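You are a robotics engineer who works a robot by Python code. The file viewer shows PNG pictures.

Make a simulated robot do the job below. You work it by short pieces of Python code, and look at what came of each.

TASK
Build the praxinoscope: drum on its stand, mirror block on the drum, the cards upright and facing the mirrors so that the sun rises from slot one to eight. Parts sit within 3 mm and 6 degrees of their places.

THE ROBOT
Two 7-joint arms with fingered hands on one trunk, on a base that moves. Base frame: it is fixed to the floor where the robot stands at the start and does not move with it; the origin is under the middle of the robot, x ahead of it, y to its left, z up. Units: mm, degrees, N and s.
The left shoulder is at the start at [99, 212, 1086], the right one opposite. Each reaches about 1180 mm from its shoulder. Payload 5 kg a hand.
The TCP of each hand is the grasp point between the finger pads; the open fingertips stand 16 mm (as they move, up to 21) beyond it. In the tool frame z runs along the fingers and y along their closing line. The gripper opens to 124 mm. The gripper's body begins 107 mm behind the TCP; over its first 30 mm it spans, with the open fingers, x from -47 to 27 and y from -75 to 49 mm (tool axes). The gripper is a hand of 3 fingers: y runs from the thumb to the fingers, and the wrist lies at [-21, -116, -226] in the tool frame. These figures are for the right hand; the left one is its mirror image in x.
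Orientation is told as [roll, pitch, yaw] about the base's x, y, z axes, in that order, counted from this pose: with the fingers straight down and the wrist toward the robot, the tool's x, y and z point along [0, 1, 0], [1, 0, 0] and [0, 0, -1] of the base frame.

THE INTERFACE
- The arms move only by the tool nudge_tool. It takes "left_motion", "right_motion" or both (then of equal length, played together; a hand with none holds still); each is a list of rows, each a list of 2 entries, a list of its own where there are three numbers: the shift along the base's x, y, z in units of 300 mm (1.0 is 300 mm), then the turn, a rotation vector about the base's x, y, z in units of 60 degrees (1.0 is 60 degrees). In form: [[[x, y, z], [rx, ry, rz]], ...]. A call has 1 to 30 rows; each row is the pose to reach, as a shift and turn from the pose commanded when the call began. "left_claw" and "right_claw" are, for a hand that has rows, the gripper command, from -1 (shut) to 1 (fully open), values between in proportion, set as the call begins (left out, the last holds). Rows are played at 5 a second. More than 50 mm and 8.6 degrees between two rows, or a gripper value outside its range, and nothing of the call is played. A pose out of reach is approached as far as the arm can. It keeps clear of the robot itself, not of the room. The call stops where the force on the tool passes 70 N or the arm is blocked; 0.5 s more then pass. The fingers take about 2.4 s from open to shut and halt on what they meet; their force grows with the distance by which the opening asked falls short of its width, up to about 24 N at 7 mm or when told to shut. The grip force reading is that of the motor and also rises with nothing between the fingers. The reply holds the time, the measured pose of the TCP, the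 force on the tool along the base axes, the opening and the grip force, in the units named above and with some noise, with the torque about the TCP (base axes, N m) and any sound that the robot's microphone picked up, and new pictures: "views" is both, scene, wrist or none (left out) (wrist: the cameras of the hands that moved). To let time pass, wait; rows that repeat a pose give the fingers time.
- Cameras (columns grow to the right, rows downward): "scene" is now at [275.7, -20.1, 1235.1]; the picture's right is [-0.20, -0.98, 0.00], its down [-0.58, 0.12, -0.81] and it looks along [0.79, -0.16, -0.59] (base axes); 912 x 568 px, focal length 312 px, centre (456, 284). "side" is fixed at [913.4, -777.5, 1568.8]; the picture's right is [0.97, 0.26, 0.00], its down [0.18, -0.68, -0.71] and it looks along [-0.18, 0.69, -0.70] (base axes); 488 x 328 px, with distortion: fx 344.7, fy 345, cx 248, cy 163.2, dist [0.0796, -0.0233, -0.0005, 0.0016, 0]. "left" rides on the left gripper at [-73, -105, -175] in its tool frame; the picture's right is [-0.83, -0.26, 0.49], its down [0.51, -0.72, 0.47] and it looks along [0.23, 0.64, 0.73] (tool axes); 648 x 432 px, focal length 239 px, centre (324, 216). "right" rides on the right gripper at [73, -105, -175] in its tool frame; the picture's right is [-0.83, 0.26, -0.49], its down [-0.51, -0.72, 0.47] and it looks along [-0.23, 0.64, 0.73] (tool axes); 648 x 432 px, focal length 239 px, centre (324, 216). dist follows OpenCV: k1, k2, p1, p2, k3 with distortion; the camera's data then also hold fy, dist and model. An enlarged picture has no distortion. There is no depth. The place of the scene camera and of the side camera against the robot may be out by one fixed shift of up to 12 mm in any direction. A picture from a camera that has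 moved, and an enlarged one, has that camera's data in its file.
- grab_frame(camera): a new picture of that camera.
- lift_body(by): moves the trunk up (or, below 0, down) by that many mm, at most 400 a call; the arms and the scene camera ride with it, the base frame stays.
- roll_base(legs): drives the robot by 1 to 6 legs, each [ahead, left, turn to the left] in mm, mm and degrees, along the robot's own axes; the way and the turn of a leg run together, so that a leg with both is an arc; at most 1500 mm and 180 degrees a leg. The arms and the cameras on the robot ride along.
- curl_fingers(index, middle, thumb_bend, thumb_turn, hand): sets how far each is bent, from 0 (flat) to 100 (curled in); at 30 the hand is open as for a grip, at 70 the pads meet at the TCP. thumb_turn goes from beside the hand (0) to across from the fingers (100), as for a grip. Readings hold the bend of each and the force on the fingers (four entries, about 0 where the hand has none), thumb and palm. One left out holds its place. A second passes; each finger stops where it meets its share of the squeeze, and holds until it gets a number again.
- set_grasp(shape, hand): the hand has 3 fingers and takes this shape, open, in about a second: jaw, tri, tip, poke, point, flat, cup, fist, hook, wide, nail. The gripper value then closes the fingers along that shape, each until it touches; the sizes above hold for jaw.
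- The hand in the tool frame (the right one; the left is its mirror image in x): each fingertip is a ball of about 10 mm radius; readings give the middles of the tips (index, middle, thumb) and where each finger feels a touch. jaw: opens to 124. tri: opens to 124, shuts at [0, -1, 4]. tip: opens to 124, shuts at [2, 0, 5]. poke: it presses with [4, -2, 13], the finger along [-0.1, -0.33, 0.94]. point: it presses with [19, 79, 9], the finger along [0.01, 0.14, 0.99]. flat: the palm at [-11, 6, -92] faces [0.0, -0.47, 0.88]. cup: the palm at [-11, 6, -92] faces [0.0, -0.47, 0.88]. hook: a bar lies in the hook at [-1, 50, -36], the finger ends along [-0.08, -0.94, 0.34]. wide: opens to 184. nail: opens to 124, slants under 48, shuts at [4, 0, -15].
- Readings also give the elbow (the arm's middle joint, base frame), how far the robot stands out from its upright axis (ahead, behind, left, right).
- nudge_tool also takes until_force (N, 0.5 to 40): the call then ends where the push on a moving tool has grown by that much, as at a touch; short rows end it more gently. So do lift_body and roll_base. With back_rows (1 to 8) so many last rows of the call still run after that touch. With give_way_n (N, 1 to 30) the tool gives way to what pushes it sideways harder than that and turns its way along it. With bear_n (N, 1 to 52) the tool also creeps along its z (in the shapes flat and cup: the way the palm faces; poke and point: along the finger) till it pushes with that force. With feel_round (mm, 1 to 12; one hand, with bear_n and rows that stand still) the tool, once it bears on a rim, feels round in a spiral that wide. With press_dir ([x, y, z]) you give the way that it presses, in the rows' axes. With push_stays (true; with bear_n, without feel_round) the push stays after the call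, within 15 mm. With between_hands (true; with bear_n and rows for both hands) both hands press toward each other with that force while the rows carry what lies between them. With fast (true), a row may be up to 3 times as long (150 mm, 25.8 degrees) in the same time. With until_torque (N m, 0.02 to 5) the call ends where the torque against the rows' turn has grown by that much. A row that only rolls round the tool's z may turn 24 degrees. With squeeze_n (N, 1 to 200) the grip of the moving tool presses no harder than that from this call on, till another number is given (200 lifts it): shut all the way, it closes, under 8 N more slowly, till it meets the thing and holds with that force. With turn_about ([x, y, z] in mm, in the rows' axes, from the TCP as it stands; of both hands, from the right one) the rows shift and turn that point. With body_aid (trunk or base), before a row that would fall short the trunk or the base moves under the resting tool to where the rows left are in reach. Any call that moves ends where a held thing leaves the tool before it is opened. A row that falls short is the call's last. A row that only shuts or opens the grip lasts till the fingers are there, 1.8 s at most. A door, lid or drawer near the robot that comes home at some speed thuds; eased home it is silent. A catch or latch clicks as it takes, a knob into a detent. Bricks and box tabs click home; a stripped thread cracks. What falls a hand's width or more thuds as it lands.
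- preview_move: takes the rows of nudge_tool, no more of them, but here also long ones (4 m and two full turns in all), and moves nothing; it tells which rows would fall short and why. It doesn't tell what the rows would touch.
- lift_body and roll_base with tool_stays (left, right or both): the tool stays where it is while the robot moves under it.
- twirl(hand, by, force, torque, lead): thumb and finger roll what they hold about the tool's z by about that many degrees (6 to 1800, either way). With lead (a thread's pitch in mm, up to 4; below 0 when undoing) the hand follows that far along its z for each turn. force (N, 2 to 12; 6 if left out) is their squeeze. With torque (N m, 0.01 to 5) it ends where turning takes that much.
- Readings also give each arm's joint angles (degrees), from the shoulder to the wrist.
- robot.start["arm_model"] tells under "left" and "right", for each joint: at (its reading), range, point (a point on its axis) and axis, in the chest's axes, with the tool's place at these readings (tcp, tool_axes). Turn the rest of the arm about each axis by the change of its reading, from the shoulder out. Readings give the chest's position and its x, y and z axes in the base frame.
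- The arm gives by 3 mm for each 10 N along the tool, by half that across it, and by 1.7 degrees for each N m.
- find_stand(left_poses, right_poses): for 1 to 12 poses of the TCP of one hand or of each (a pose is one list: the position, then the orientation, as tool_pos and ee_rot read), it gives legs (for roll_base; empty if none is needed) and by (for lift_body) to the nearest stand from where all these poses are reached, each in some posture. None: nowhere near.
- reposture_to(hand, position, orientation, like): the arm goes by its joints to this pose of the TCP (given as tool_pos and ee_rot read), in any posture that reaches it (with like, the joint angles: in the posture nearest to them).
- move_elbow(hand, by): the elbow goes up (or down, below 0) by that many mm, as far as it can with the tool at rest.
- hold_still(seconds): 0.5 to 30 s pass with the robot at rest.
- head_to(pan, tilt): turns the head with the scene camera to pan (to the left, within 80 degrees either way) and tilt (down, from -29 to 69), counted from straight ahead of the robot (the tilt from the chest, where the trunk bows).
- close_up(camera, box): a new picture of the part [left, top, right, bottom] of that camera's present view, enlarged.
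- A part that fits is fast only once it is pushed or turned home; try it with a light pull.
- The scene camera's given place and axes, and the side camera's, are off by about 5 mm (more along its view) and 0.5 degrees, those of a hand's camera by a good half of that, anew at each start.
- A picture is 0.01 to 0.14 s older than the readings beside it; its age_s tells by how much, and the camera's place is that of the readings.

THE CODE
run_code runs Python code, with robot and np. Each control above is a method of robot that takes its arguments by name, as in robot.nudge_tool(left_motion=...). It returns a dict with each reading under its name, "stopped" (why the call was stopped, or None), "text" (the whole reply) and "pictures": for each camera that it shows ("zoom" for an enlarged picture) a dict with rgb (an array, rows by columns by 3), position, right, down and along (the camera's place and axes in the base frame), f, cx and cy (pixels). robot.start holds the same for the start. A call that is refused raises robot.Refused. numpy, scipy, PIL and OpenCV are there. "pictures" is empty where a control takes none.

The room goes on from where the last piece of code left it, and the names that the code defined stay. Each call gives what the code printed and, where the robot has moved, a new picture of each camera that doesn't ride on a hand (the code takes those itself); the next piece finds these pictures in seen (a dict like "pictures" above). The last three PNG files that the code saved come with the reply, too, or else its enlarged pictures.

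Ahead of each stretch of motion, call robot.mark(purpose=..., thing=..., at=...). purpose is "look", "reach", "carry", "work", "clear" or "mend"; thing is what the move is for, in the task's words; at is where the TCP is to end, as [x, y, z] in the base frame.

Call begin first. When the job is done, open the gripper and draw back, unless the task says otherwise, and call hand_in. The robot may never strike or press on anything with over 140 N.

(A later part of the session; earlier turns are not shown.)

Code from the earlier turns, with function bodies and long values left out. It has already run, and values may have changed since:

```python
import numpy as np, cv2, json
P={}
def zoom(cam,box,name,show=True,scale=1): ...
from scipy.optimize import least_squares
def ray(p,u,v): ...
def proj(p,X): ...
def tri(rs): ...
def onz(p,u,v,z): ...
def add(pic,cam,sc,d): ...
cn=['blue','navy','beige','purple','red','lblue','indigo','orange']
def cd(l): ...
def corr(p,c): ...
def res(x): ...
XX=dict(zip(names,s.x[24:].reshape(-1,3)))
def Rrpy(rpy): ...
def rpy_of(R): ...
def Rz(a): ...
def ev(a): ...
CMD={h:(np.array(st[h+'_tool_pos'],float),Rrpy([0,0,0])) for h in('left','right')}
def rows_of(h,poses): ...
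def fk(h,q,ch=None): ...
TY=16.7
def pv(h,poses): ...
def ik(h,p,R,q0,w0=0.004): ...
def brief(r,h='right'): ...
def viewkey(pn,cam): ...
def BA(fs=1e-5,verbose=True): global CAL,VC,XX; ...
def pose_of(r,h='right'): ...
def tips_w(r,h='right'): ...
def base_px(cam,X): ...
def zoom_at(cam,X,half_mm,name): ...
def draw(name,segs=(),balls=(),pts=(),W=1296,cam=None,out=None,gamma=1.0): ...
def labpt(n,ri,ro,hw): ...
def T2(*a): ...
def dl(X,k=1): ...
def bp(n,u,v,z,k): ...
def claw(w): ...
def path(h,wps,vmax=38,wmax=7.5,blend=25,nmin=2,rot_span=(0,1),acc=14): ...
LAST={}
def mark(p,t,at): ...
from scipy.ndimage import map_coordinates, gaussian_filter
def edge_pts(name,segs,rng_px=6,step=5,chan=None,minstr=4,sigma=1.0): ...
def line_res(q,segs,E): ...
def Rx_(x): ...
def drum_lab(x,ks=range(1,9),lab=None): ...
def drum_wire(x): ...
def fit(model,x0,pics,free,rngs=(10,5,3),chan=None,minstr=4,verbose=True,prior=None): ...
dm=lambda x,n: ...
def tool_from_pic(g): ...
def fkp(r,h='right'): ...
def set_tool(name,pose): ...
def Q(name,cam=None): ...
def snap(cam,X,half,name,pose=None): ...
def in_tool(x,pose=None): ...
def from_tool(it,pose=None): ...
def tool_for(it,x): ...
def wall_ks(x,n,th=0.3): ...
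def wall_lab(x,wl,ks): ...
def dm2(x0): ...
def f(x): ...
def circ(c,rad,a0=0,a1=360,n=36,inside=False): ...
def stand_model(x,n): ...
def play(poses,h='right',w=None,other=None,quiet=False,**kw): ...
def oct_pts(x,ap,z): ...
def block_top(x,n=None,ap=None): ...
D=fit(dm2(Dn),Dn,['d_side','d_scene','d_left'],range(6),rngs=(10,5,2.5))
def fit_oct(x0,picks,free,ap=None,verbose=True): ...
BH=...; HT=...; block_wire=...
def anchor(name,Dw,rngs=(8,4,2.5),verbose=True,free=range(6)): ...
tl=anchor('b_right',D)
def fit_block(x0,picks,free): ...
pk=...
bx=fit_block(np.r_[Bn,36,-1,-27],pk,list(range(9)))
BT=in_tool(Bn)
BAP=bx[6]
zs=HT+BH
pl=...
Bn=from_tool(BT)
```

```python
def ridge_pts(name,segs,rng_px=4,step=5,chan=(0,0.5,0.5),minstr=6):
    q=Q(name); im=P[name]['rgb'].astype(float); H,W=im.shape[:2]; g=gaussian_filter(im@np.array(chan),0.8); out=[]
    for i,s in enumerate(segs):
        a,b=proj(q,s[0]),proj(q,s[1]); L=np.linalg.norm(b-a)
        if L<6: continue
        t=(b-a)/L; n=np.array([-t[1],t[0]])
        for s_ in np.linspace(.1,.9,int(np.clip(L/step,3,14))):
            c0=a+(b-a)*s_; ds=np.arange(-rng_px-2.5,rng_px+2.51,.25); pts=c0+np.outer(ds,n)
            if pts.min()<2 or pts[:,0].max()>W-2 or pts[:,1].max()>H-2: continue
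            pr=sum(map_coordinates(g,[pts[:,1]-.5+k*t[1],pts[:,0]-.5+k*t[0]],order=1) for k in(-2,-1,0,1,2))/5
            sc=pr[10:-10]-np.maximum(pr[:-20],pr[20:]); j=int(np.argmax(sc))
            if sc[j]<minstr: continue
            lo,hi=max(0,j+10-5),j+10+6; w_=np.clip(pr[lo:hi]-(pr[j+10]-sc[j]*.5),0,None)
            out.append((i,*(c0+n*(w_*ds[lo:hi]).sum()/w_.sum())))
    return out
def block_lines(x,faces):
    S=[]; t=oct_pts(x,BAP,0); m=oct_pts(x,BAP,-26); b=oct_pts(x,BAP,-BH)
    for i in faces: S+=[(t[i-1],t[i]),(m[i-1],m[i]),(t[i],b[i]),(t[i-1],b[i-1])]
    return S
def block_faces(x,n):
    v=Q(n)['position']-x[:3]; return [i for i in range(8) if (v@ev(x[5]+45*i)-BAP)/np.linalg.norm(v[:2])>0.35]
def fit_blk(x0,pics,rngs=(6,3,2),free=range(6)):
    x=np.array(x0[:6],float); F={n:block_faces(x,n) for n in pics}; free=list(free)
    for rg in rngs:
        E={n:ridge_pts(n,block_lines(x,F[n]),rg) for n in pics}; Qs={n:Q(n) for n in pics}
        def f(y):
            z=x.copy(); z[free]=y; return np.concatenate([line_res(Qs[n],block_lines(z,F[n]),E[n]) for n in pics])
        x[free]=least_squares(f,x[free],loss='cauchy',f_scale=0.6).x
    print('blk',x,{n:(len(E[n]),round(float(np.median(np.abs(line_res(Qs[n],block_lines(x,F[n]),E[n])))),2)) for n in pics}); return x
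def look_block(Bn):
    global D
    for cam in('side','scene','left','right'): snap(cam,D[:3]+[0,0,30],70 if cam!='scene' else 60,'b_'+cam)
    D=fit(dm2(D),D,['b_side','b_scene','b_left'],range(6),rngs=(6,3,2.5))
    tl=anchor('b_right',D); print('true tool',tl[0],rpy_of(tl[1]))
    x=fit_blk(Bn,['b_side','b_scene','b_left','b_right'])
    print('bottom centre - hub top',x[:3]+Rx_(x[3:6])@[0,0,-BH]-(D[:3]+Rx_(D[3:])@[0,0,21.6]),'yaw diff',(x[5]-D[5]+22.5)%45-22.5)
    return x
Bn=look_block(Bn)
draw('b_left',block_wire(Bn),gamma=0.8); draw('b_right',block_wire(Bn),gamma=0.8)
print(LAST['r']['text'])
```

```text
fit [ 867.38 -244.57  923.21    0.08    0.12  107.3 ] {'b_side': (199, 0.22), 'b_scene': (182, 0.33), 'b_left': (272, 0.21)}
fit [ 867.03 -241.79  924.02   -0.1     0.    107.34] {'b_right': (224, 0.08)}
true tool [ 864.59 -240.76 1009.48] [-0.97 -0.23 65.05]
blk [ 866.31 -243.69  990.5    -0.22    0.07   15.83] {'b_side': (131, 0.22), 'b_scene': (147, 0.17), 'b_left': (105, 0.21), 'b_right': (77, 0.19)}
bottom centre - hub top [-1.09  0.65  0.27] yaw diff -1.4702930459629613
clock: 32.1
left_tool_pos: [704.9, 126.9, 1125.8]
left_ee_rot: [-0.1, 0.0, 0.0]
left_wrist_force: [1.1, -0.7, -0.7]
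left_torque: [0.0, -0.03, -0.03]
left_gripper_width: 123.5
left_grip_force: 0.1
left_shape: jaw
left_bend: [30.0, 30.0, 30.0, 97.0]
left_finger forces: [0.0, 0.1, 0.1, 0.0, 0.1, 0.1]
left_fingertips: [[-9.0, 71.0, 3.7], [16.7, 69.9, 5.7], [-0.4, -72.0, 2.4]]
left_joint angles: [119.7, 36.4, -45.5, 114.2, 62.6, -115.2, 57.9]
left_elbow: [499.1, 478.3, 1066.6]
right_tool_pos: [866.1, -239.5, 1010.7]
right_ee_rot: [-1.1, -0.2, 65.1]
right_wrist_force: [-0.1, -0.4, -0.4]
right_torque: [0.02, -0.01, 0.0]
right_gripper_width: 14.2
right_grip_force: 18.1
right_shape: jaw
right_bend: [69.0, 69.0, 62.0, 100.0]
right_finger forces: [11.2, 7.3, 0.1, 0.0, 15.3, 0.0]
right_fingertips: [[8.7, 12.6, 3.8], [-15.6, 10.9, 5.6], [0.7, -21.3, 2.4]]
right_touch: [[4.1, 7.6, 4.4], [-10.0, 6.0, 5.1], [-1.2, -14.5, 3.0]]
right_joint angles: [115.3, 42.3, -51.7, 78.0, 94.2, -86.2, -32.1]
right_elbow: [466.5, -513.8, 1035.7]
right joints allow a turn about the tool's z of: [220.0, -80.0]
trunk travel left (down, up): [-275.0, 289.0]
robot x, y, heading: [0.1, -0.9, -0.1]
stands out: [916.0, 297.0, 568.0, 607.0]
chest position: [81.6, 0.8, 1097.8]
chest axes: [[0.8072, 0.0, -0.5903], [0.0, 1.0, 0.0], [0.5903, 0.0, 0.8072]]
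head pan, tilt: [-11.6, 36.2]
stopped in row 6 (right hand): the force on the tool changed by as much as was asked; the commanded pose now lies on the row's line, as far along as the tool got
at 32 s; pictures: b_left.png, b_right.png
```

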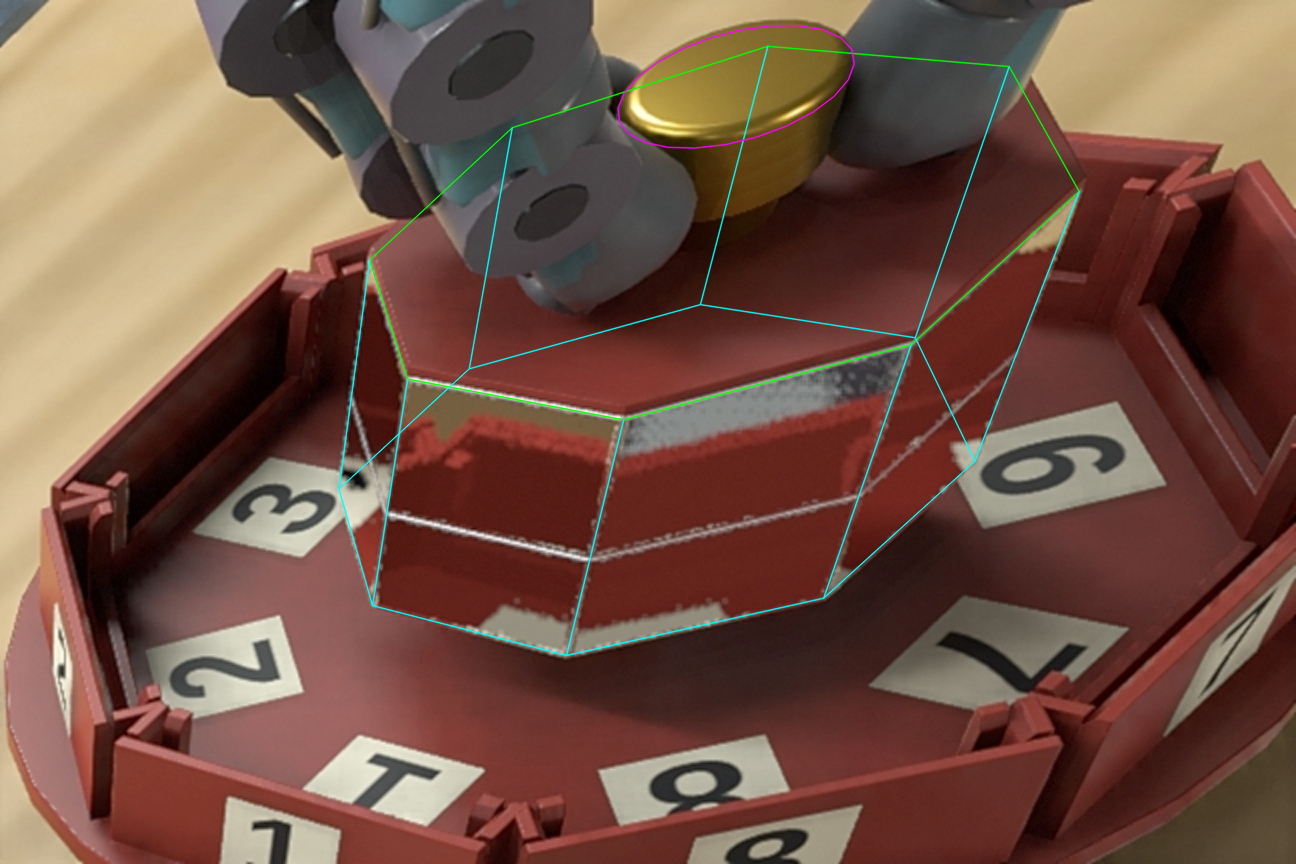

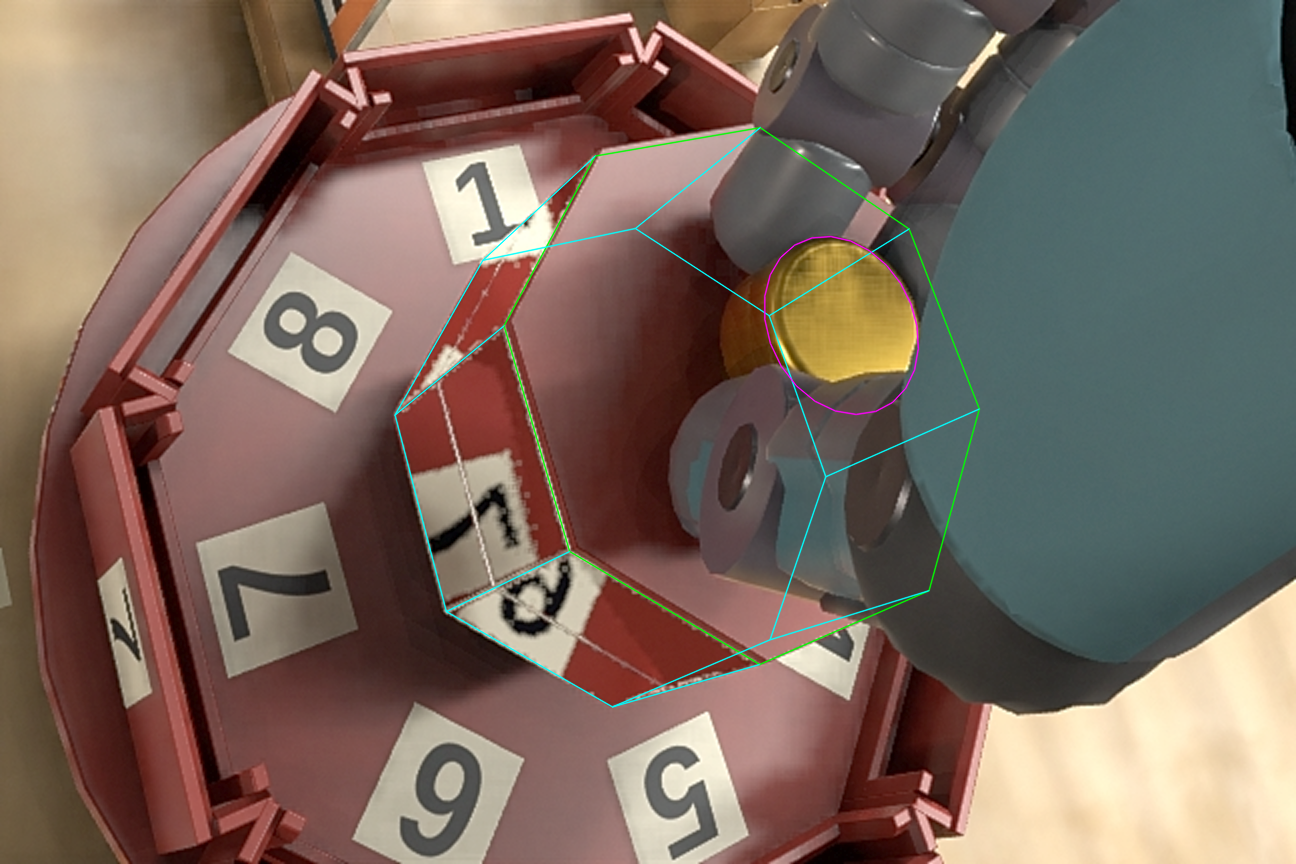

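```python
BT=in_tool(Bn)
mark('mend','mirror block',CMD['right'][0]-[0,0,18])
pl=[tool_for(BT,np.r_[(Bn[:2]+D[:2])/2,Bn[2]+1.0,0.0,0.1,(Bn[5]+D[5]-90)/2]),tool_for(BT,np.r_[D[:2],Bn[2]+1.2,0.08,0.12,D[5]-90])]
r=play(pl)
Bn=look_block(from_tool(BT))
```

```text
t 32.8 stop None pos [866.5, -240.1, 1010.3] rot [-1.1, -0.4, 66.5] F [-0.1, 0.5, -2.0] T [0.01, -0.04, -0.03] w 14.2 g 18.0
  tips [[8.7, 12.6, 3.8], [-15.6, 10.9, 5.6], [0.7, -21.3, 2.4]] ff [11.2, 7.2, 0.0, 0.0, 15.2, 0.0] q [115.3, 42.1, -51.4, 77.2, 94.9, -86.7, -33.8] chest [82.0, 1.0, 1097.8]
  ! right_touch: [[4.3, 7.8, 4.5], [-9.9, 6.3, 4.7], [-1.2, -14.4, 2.0]]
  fk [ 865.2  -239.98 1010.82] cmd [ 865.02 -239.26 1011.52]
fit [ 867.4  -244.53  923.19    0.09    0.12  107.29] {'b_side': (200, 0.16), 'b_scene': (187, 0.25), 'b_left': (274, 0.23)}
fit [ 866.51 -241.48  924.9     0.03   -0.05  107.49] {'b_right': (241, 0.08)}
true tool [ 865.92 -242.03 1009.81] [-0.87 -0.47 66.35]
blk [ 867.65 -244.82  990.67   -0.04    0.29   16.94] {'b_side': (142, 0.19), 'b_scene': (145, 0.16), 'b_left': (104, 0.24), 'b_right': (83, 0.17)}
bottom centre - hub top [ 0.02 -0.45  0.45] yaw diff -0.3456656316949278
at 33 s; pictures: scene, side, 164_zoom.png, 166_zoom.png, 169_zoom.png
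```

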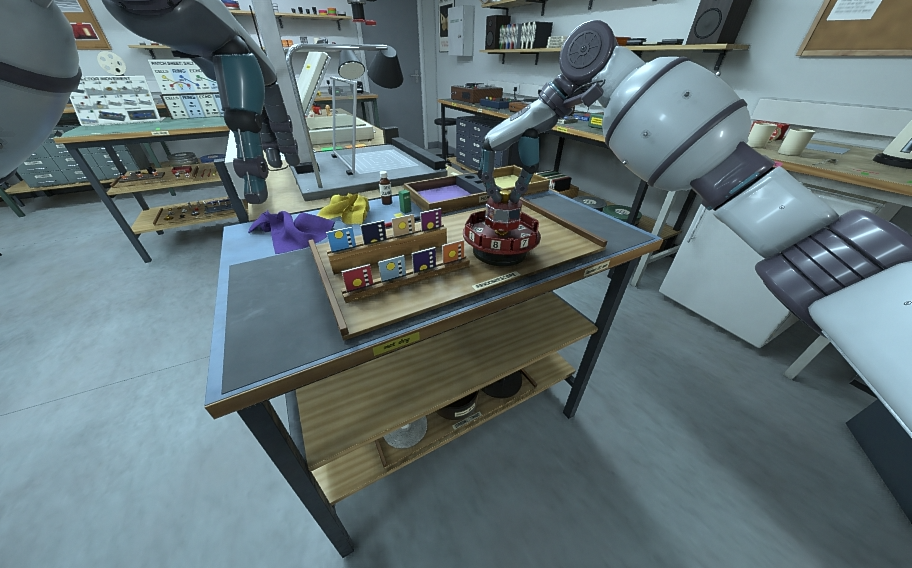

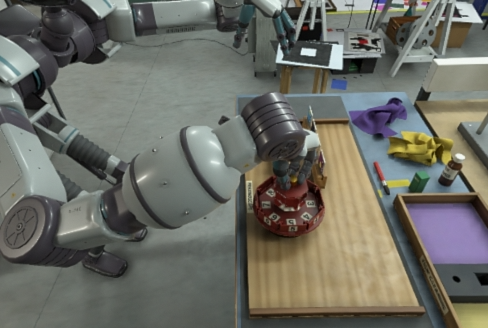

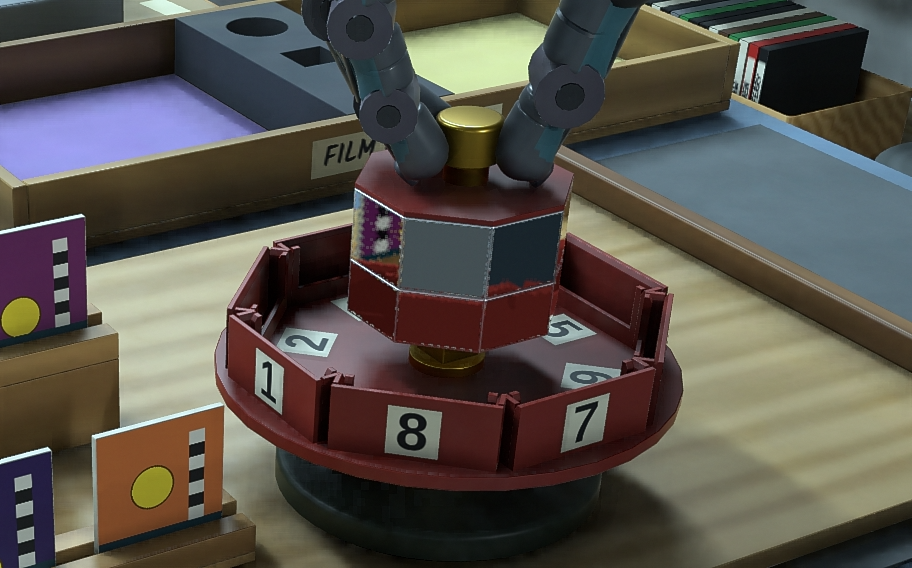

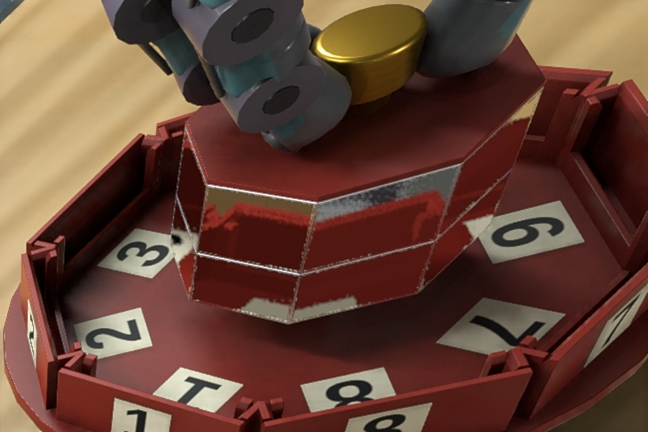

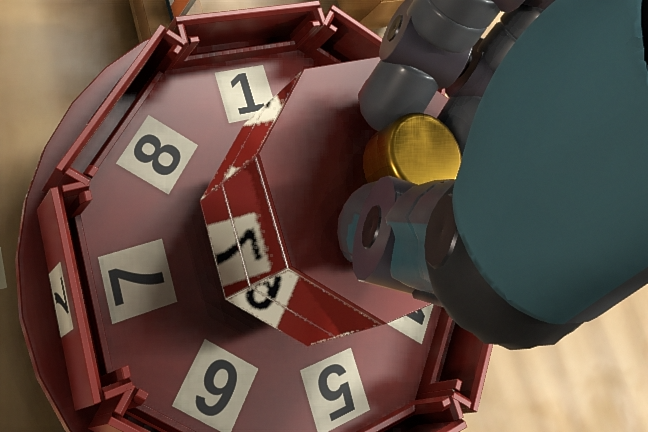

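```python
p0,R1=CMD['right']
mark('carry','mirror block',p0-[0,0,19])
pl=[(p0+[0,0.3,-d],R1) for d in(1.2,3,6,10,14,17,19,20.3)]
r=play(pl,until_force=4)
Bn=look_block(Bn+np.r_[CMD['right'][0]-p0,0,0,0])
draw('b_scene',gamma=0.8)
```

```text
t 34.1 stop stopped in row 4 (right hand): the force on the tool changed by as much as was asked; the commanded pose now lies on the row's line, as far along as the tool got pos [866.7, -239.9, 1010.2] rot [-1.1, -0.4, 66.5] F [0.4, 0.0, -0.4] T [0.01, -0.03, -0.02] w 13.1 g 17.3
  tips [[8.7, 12.6, 3.8], [-16.4, 11.0, 5.1], [0.7, -21.3, 2.4]] ff [9.8, 6.3, 0.0, 0.1, 14.8, 0.0] q [115.2, 42.0, -51.3, 77.1, 94.8, -86.7, -33.8] chest [81.7, 0.8, 1097.8]
  ! right_touch: [[4.2, 7.3, 4.2], [-9.7, 5.6, 5.3], [-0.7, -14.5, 4.2]]
  fk [ 865.55 -239.81 1010.24] cmd [ 865.55 -239.81 1010.24]
fit [ 867.36 -244.55  923.22    0.09    0.12  107.3 ] {'b_side': (201, 0.2), 'b_scene': (188, 0.23), 'b_left': (274, 0.22)}
fit [ 866.8  -242.17  923.7     0.05   -0.08  107.51] {'b_right': (243, 0.08)}
true tool [ 866.1  -241.9  1009.74] [-0.89 -0.46 66.35]
blk [ 868.26 -244.7   990.51    0.26   -0.04   17.38] {'b_side': (134, 0.18), 'b_scene': (150, 0.14), 'b_left': (107, 0.23), 'b_right': (86, 0.22)}
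bottom centre - hub top [0.85 0.02 0.27] yaw diff 0.07231538602343335
at 34 s; pictures: scene, side, b_scene.png
```

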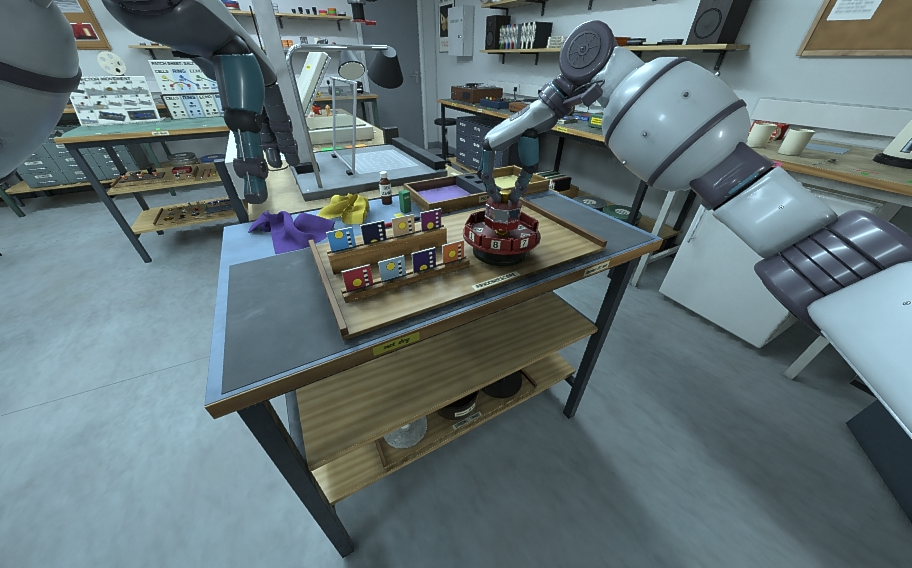

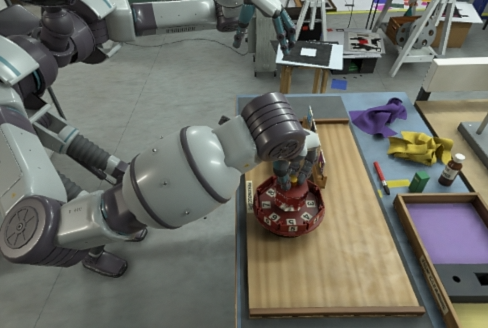

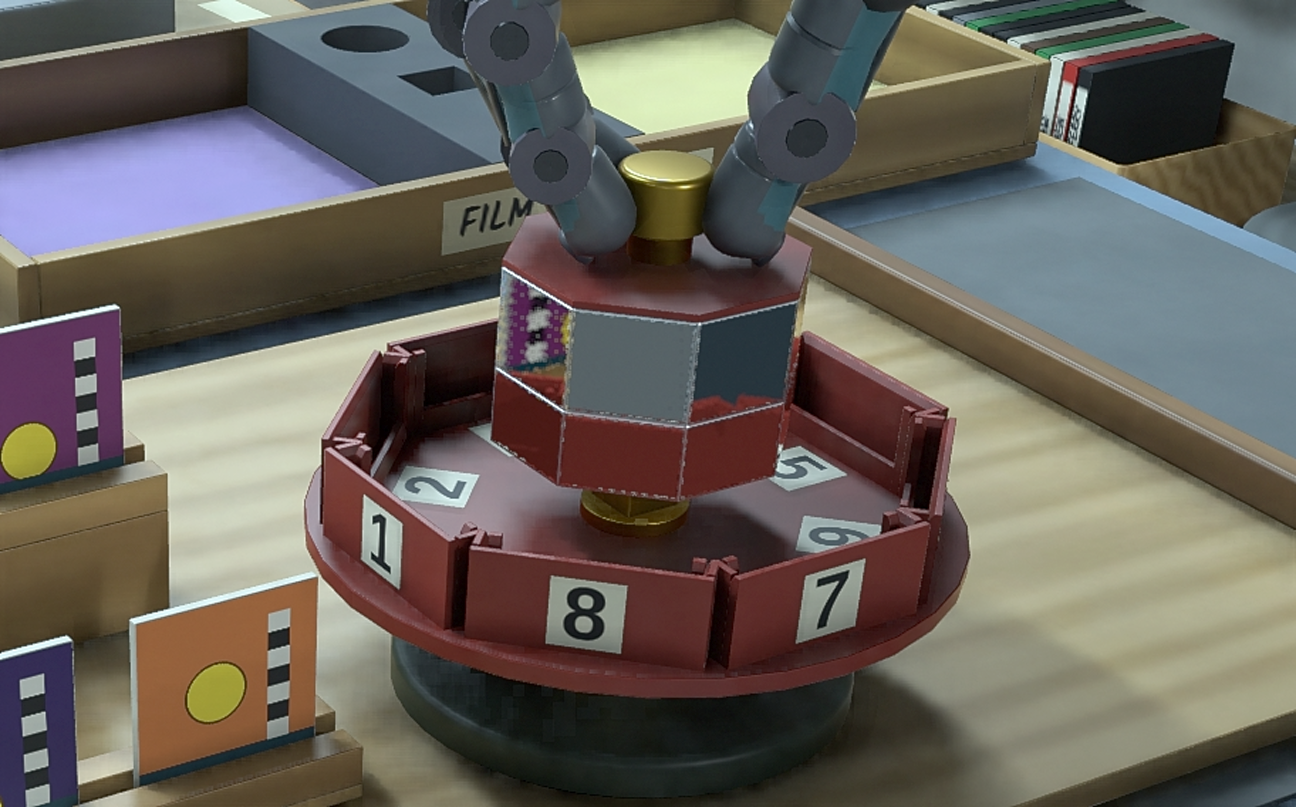

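```python
BT=in_tool(Bn)
mark('mend','mirror block',CMD['right'][0]-[0,0,18])
y0=Bn[5]; y1=D[5]-135
us=[0,0.07,0.2,0.36,0.52,0.68,0.83,0.94,1]; zs_=[2.2,3,3,3,3,3,3,2.8,2.5]
pl=[tool_for(BT,np.r_[Bn[:2]+(D[:2]-Bn[:2])*u,Bn[2]+z,0.08,0.12,y0+(y1-y0)*u]) for u,z in zip(us,zs_)]
r=play(pl)
Bn=look_block(from_tool(BT))
draw('b_scene',block_wire(Bn),gamma=0.8)
```

```text
t 36.2 stop None pos [870.0, -239.1, 1012.2] rot [-0.7, -0.3, 21.4] F [0.5, 0.6, -1.1] T [-0.02, 0.0, 0.0] w 13.0 g 17.7
  tips [[10.7, 11.7, 4.6], [-15.5, 12.2, 5.2], [-0.2, -21.6, 3.1]] ff [8.5, 6.7, 0.1, 0.0, 15.1, 0.0] q [115.9, 46.4, -55.8, 92.0, 70.2, -81.5, 18.0] chest [81.8, 0.8, 1098.1]
  ! right_touch: [[4.6, 6.8, 3.3], [-10.0, 6.3, 5.5], [-2.2, -14.0, 4.2]]
  fk [ 869.   -238.99 1013.42] cmd [ 868.99 -239.16 1012.73]
fit [ 867.37 -244.53  923.21    0.09    0.12  107.3 ] {'b_side': (205, 0.18), 'b_scene': (200, 0.19), 'b_left': (274, 0.22)}
fit [ 866.72 -243.96  923.87    0.11    0.39  107.39] {'b_right': (232, 0.08)}
true tool [ 869.75 -240.13 1012.08] [-0.52 -0.42 21.38]
blk [ 869.48 -243.54  992.58   -0.32    1.07  -24.25] {'b_side': (136, 0.23), 'b_scene': (117, 0.22), 'b_left': (106, 0.26), 'b_right': (75, 0.23)}
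bottom centre - hub top [1.22 1.04 2.35] yaw diff 3.4505142741165287
at 36 s; pictures: scene, side, b_scene.png
```

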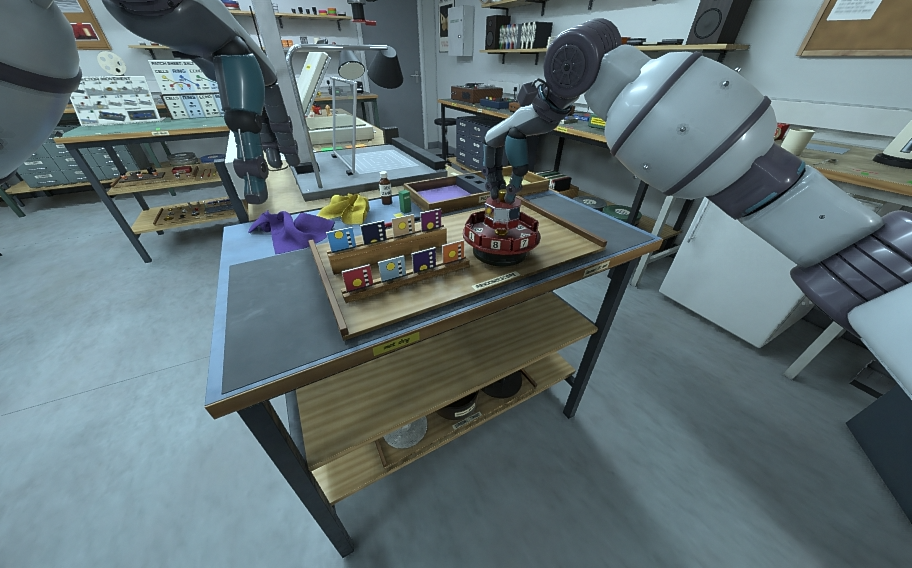

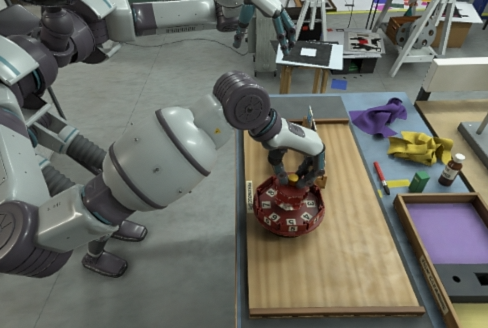

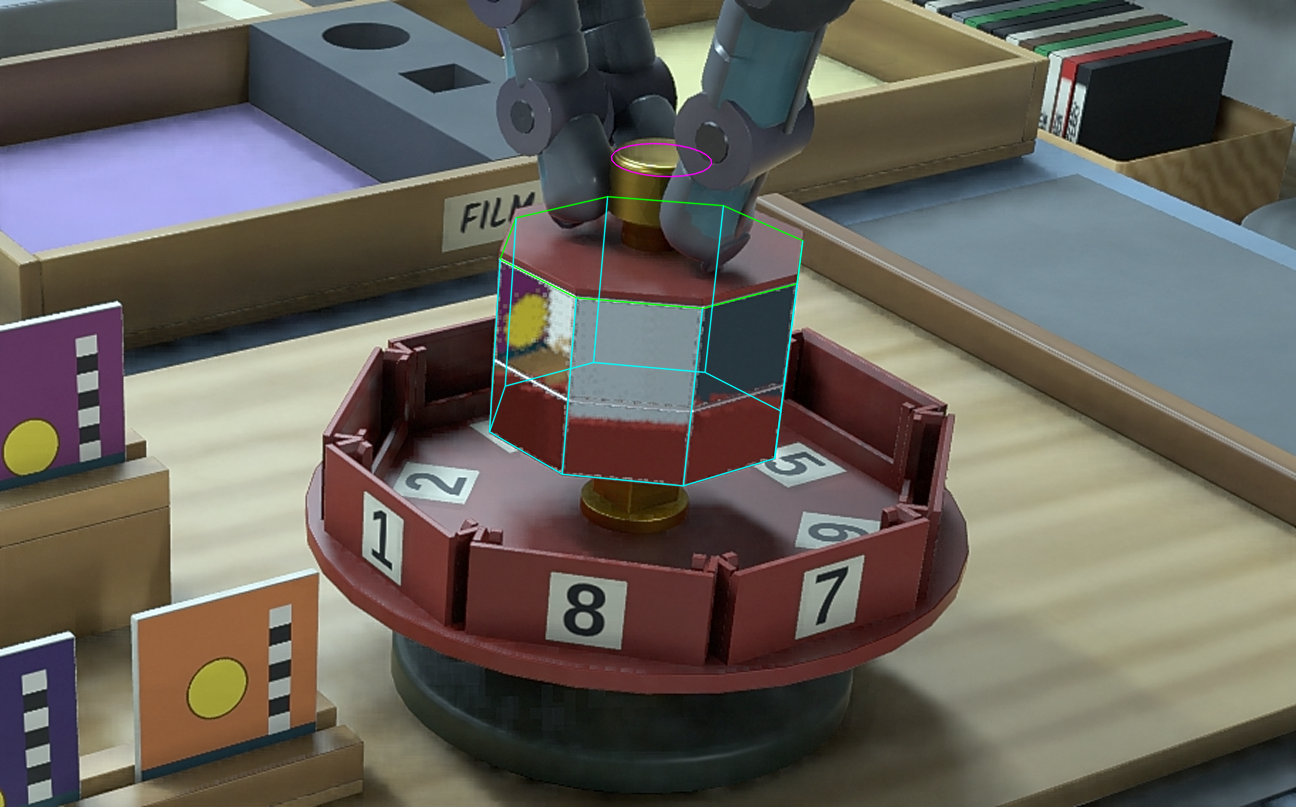

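```python
def blk_err(x): return x[:3]+Rx_(x[3:6])@[0,0,-BH]-(D[:3]+Rx_(D[3:])@[0,0,21.6]),(x[5]-D[5]+22.5)%45-22.5
BT=in_tool(Bn)
tg=np.r_[D[:2],Bn[2]-0.9,0.08,0.12,D[5]-135]
pl=[tool_for(BT,(Bn+tg)/2),tool_for(BT,tg)]
r=play(pl)
Bn=look_block(from_tool(BT)); e,dy=blk_err(Bn)
if np.abs(e[:2]).max()<0.65 and abs(dy)<1.5:
    p0,R1=CMD['right']
    mark('carry','mirror block',p0-[0,0,19])
    pl=[(p0+[-e[0]*.6,-e[1]*.6,-d],R1) for d in(1.2,3,6,10,14,17.5,19.8,21)]
    r=play(pl,until_force=4)
    Bn=look_block(Bn+np.r_[CMD['right'][0]-p0,0,0,0])
draw('b_scene',gamma=0.8)
```

```text
t 37.1 stop None pos [868.3, -240.6, 1011.7] rot [-1.1, -1.2, 18.1] F [-0.4, 0.2, -2.0] T [0.01, -0.01, 0.02] w 11.8 g 17.3
  tips [[10.7, 11.7, 4.6], [-15.8, 11.0, 6.8], [0.3, -20.1, 2.6]] ff [8.4, 6.1, 0.0, 0.0, 14.6, 0.1] q [115.6, 46.9, -56.0, 93.9, 67.6, -81.7, 22.2] chest [81.9, 0.8, 1098.1]
  ! right_touch: [[5.0, 7.4, 3.8], [-10.2, 6.2, 5.0], [-1.9, -14.4, 4.6]]
  fk [ 866.7  -239.35 1012.15] cmd [ 866.79 -240.09 1011.81]
fit [ 867.39 -244.49  923.17    0.09    0.11  107.3 ] {'b_side': (195, 0.16), 'b_scene': (186, 0.31), 'b_left': (273, 0.19)}
fit [ 866.85 -243.55  924.53    0.07    0.27  107.21] {'b_right': (226, 0.08)}
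true tool [ 867.42 -241.24 1010.46] [-1.04 -1.32 18.12]
blk [ 867.47 -244.8   990.73    0.11    0.47  -28.59] {'b_side': (134, 0.21), 'b_scene': (149, 0.23), 'b_left': (104, 0.15), 'b_right': (72, 0.17)}
bottom centre - hub top [-0.23 -0.1   0.53] yaw diff -0.8847144985823832
t 39.0 stop None pos [866.7, -239.7, 992.0] rot [-1.2, -1.3, 18.1] F [0.4, -1.0, 1.2] T [0.01, -0.04, 0.02] w 12.2 g 18.0
  tips [[10.7, 11.7, 4.6], [-16.1, 11.1, 5.0], [0.3, -20.1, 2.6]] ff [9.1, 6.3, 0.0, 0.0, 15.4, 0.1] q [115.1, 47.7, -57.3, 94.7, 67.3, -79.9, 22.7] chest [82.3, 0.5, 1096.1]
  ! right_touch: [[4.8, 8.0, 4.7], [-11.1, 5.3, 4.9], [-0.8, -13.6, 3.5]]
  fk [ 866.76 -239.97  994.59] cmd [ 866.92 -240.03  990.81]
fit [ 867.34 -244.49  923.17    0.1     0.11  107.29] {'b_side': (192, 0.19), 'b_scene': (186, 0.26), 'b_left': (265, 0.2)}
fit [ 867.36 -243.95  922.03    0.13    0.21  107.13] {'b_right': (224, 0.09)}
true tool [ 866.9  -240.69  991.96] [-1.09 -1.36 18.19]
blk [ 867.08 -244.12  972.41   -0.09    0.04  -29.77] {'b_side': (104, 0.23), 'b_scene': (138, 0.2), 'b_left': (93, 0.14), 'b_right': (89, 0.27)}
bottom centre - hub top [ -0.35   0.27 -17.78] yaw diff -2.062581199456588
at 39 s; pictures: scene, side, b_scene.png
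```

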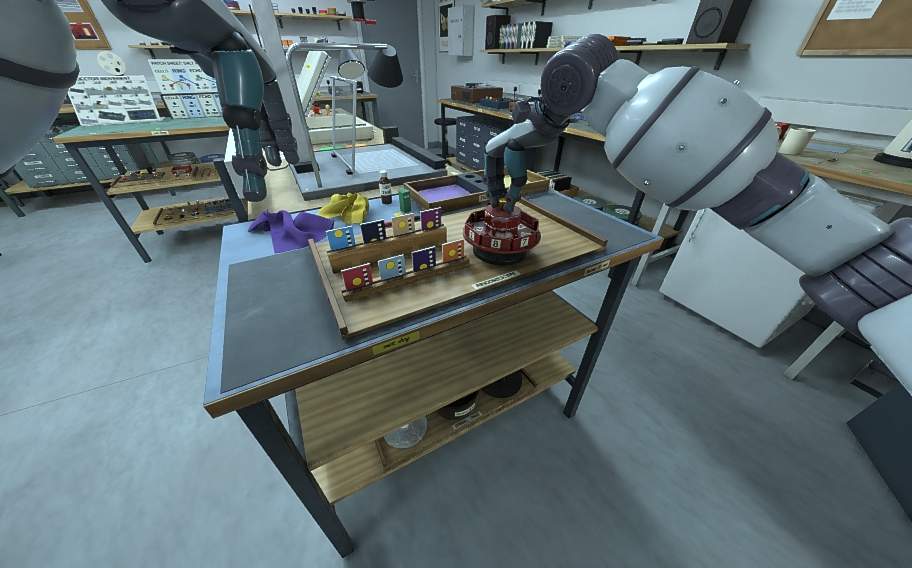

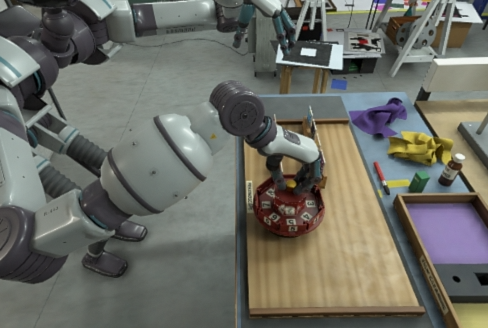

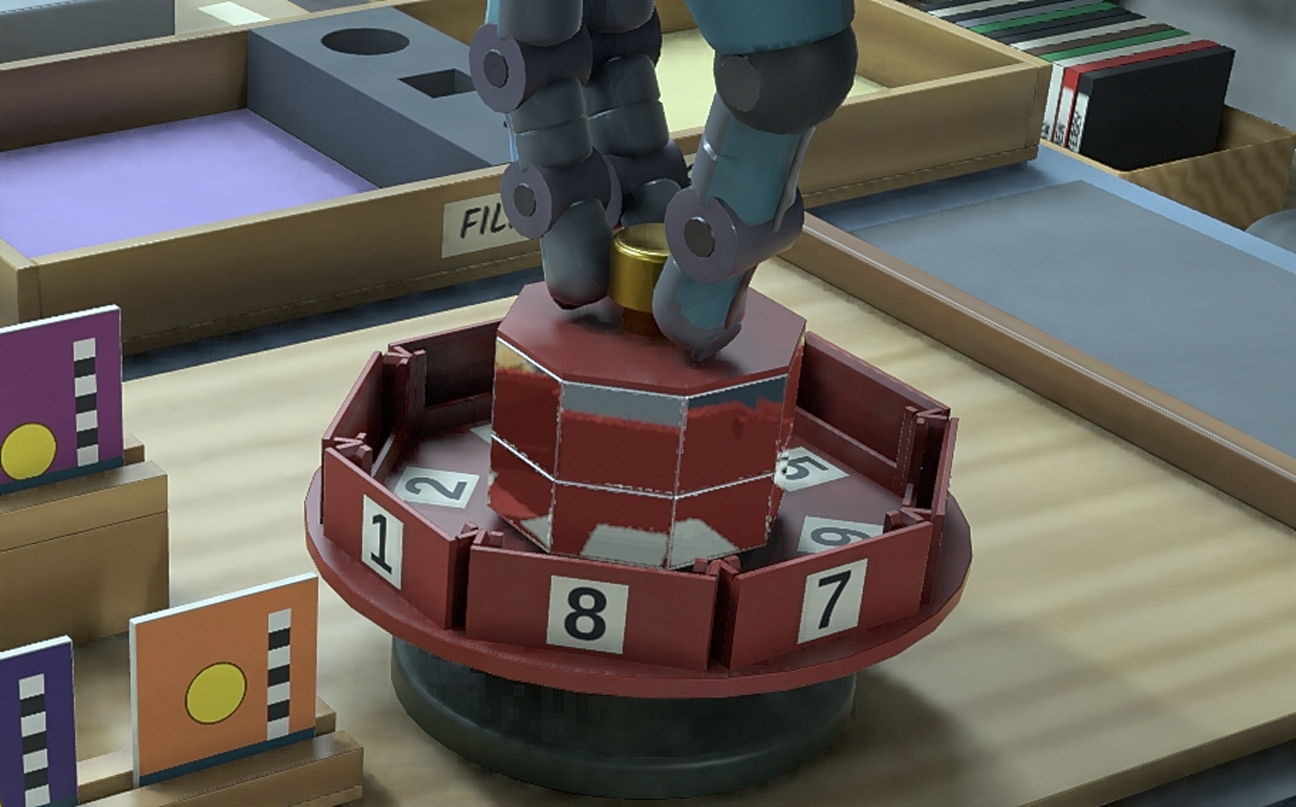

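```python
CARD={}
for n in cn:
    L,R_=XX[n+'L'],XX[n+'R']; CARD[n]=np.r_[(L+R_)/2+1.5*ev(TY),0,0,TY]; print(n,CARD[n][:3],np.linalg.norm(L-R_).round(2))
SLOT=dict(navy=1,indigo=2,purple=3,red=4,orange=5,beige=6,lblue=7,blue=8)
BT=in_tool(Bn); tg=Bn.copy(); tg[5]+=2.0; tg[2]+=0.6
mark('work','mirror block',CMD['right'][0])
r=play([tool_for(BT,tg)],quiet=True)
p0=CMD['right'][0]
mark('clear','mirror block',p0+[0,0,32])
r=play([CMD['right']],w=27)
Rc=Rrpy([0,0,TY])
GOFF=np.array([-3.0,0.0,4.5]); GD=8.0
def grasp_of(n): return CARD[n][:3]-[0,0,GD]-Rc@GOFF
G=grasp_of('indigo')
pl=path('right',[p0+[0,0,38],np.r_[G[:2]+(p0[:2]-G[:2])*0.25,p0[2]+30],G+[0,0,50],G+[0,0,30],Rc],vmax=30,blend=[14,40,15],acc=10)
for p,R in pl: print(p,np.linalg.norm(p[:2]-D[:2]).round(0))
mark('reach','card for slot 2',G)
r=play(pl)
Bn=None
for cam in('side','scene','left'): snap(cam,D[:3]+[0,0,30],70 if cam!='scene' else 60,'b_'+cam)
D=fit(dm2(D),D,['b_side','b_scene','b_left'],range(6),rngs=(6,3,2.5))
Bn=fit_blk(tg-[0,0,.6,0,0,0],['b_side','b_scene','b_left']); print(blk_err(Bn))
def card_wire(x,H=50,W=49.8,T=3.0):
    R=Rx_(x[3:6]); c=lambda a,b,z:x[:3]+R@[a*T/2,b*W/2,-z]
    S=[]
    for a in(-1,1): S+=[(c(a,1,0),c(a,-1,0)),(c(a,1,H),c(a,-1,H)),(c(a,1,0),c(a,1,H)),(c(a,-1,0),c(a,-1,H))]
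    return S
snap('right',CARD['indigo'][:3]-[0,0,12],45,'c_right'); draw('c_right',card_wire(CARD['indigo']),gamma=0.8)
draw('b_side',gamma=0.8)
```

```text
blue [870.14  93.24 961.42] 49.2
navy [888.91  29.75 961.83] 49.31
beige [908.29 -33.34 961.82] 49.29
purple [927.35 -96.64 961.96] 49.45
red [769.28  62.51 931.66] 49.33
lblue [788.44  -0.69 931.83] 49.43
indigo [807.61 -63.83 931.92] 49.38
orange [ 826.71 -127.05  931.98] 49.94
t 41.9 stop None pos [866.4, -239.6, 992.2] rot [-1.2, -1.3, 20.0] F [-0.1, 0.7, 1.4] T [-0.02, 0.0, 0.01] w 33.3 g 0.0
  tips [[9.5, 22.8, 5.4], [-16.0, 23.0, 4.9], [-0.3, -30.5, 3.0]] ff [0.0, 0.0, 0.0, 0.0, 0.7, 0.0] q [114.9, 47.7, -57.0, 94.4, 68.3, -79.5, 20.7] chest [82.5, 0.5, 1096.0]
  ! right_touch: [-, -, [4.9, -35.1, 15.8]]
  fk [ 866.6  -239.29  993.9 ] cmd [ 866.78 -240.04  991.41]
[ 866.78 -240.04  997.71] 4.0
[ 866.78 -240.04 1013.  ] 4.0
[ 862.49 -227.25 1028.63] 18.0
[ 853.93 -201.7  1027.13] 45.0
[ 845.36 -176.15 1025.61] 72.0
[ 836.8  -150.6  1024.09] 99.0
[ 828.28 -125.19 1021.22] 126.0
[ 820.17 -101.   1012.65] 151.0
[813.23 -80.29 996.98] 173.0
[807.97 -64.61 979.38] 189.0
[806.76 -60.99 964.72] 193.0
[806.75 -60.96 958.42] 193.0
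t 44.7 stop None pos [807.4, -60.7, 958.1] rot [0.0, -0.1, 17.0] F [0.2, 0.0, 0.2] T [-0.01, 0.05, 0.01] w 27.5 g 0.1
  tips [[9.5, 22.8, 5.4], [-16.0, 23.0, 4.9], [0.2, -23.7, 4.0]] ff [0.0, 0.0, 0.1, 0.1, 0.1, 0.0] q [114.3, 36.5, -61.6, 104.7, 58.9, -86.3, 43.4] chest [82.6, 0.3, 1096.1]
  fk [807.46 -61.48 960.08] cmd [806.75 -60.96 958.42]
fit [ 867.31 -244.46  923.18    0.13    0.11  107.36] {'b_side': (200, 0.2), 'b_scene': (180, 0.27), 'b_left': (93, 0.41)}
numpy/_core/fromnumeric.py:3860: RuntimeWarning: Mean of empty slice.
  return _methods._mean(a, axis=axis, dtype=dtype,
numpy/_core/_methods.py:144: RuntimeWarning: invalid value encountered in scalar divide
  ret = ret.dtype.type(ret / rcount)
blk [ 866.89 -244.2   972.42    0.06   -0.39  -28.63] {'b_side': (103, 0.27), 'b_scene': (122, 0.27), 'b_left': (0, nan)}
(array([ -0.16,   0.1 , -17.78]), np.float64(-0.9927715987318777))
at 45 s; pictures: scene, side, c_right.png, b_side.png
```

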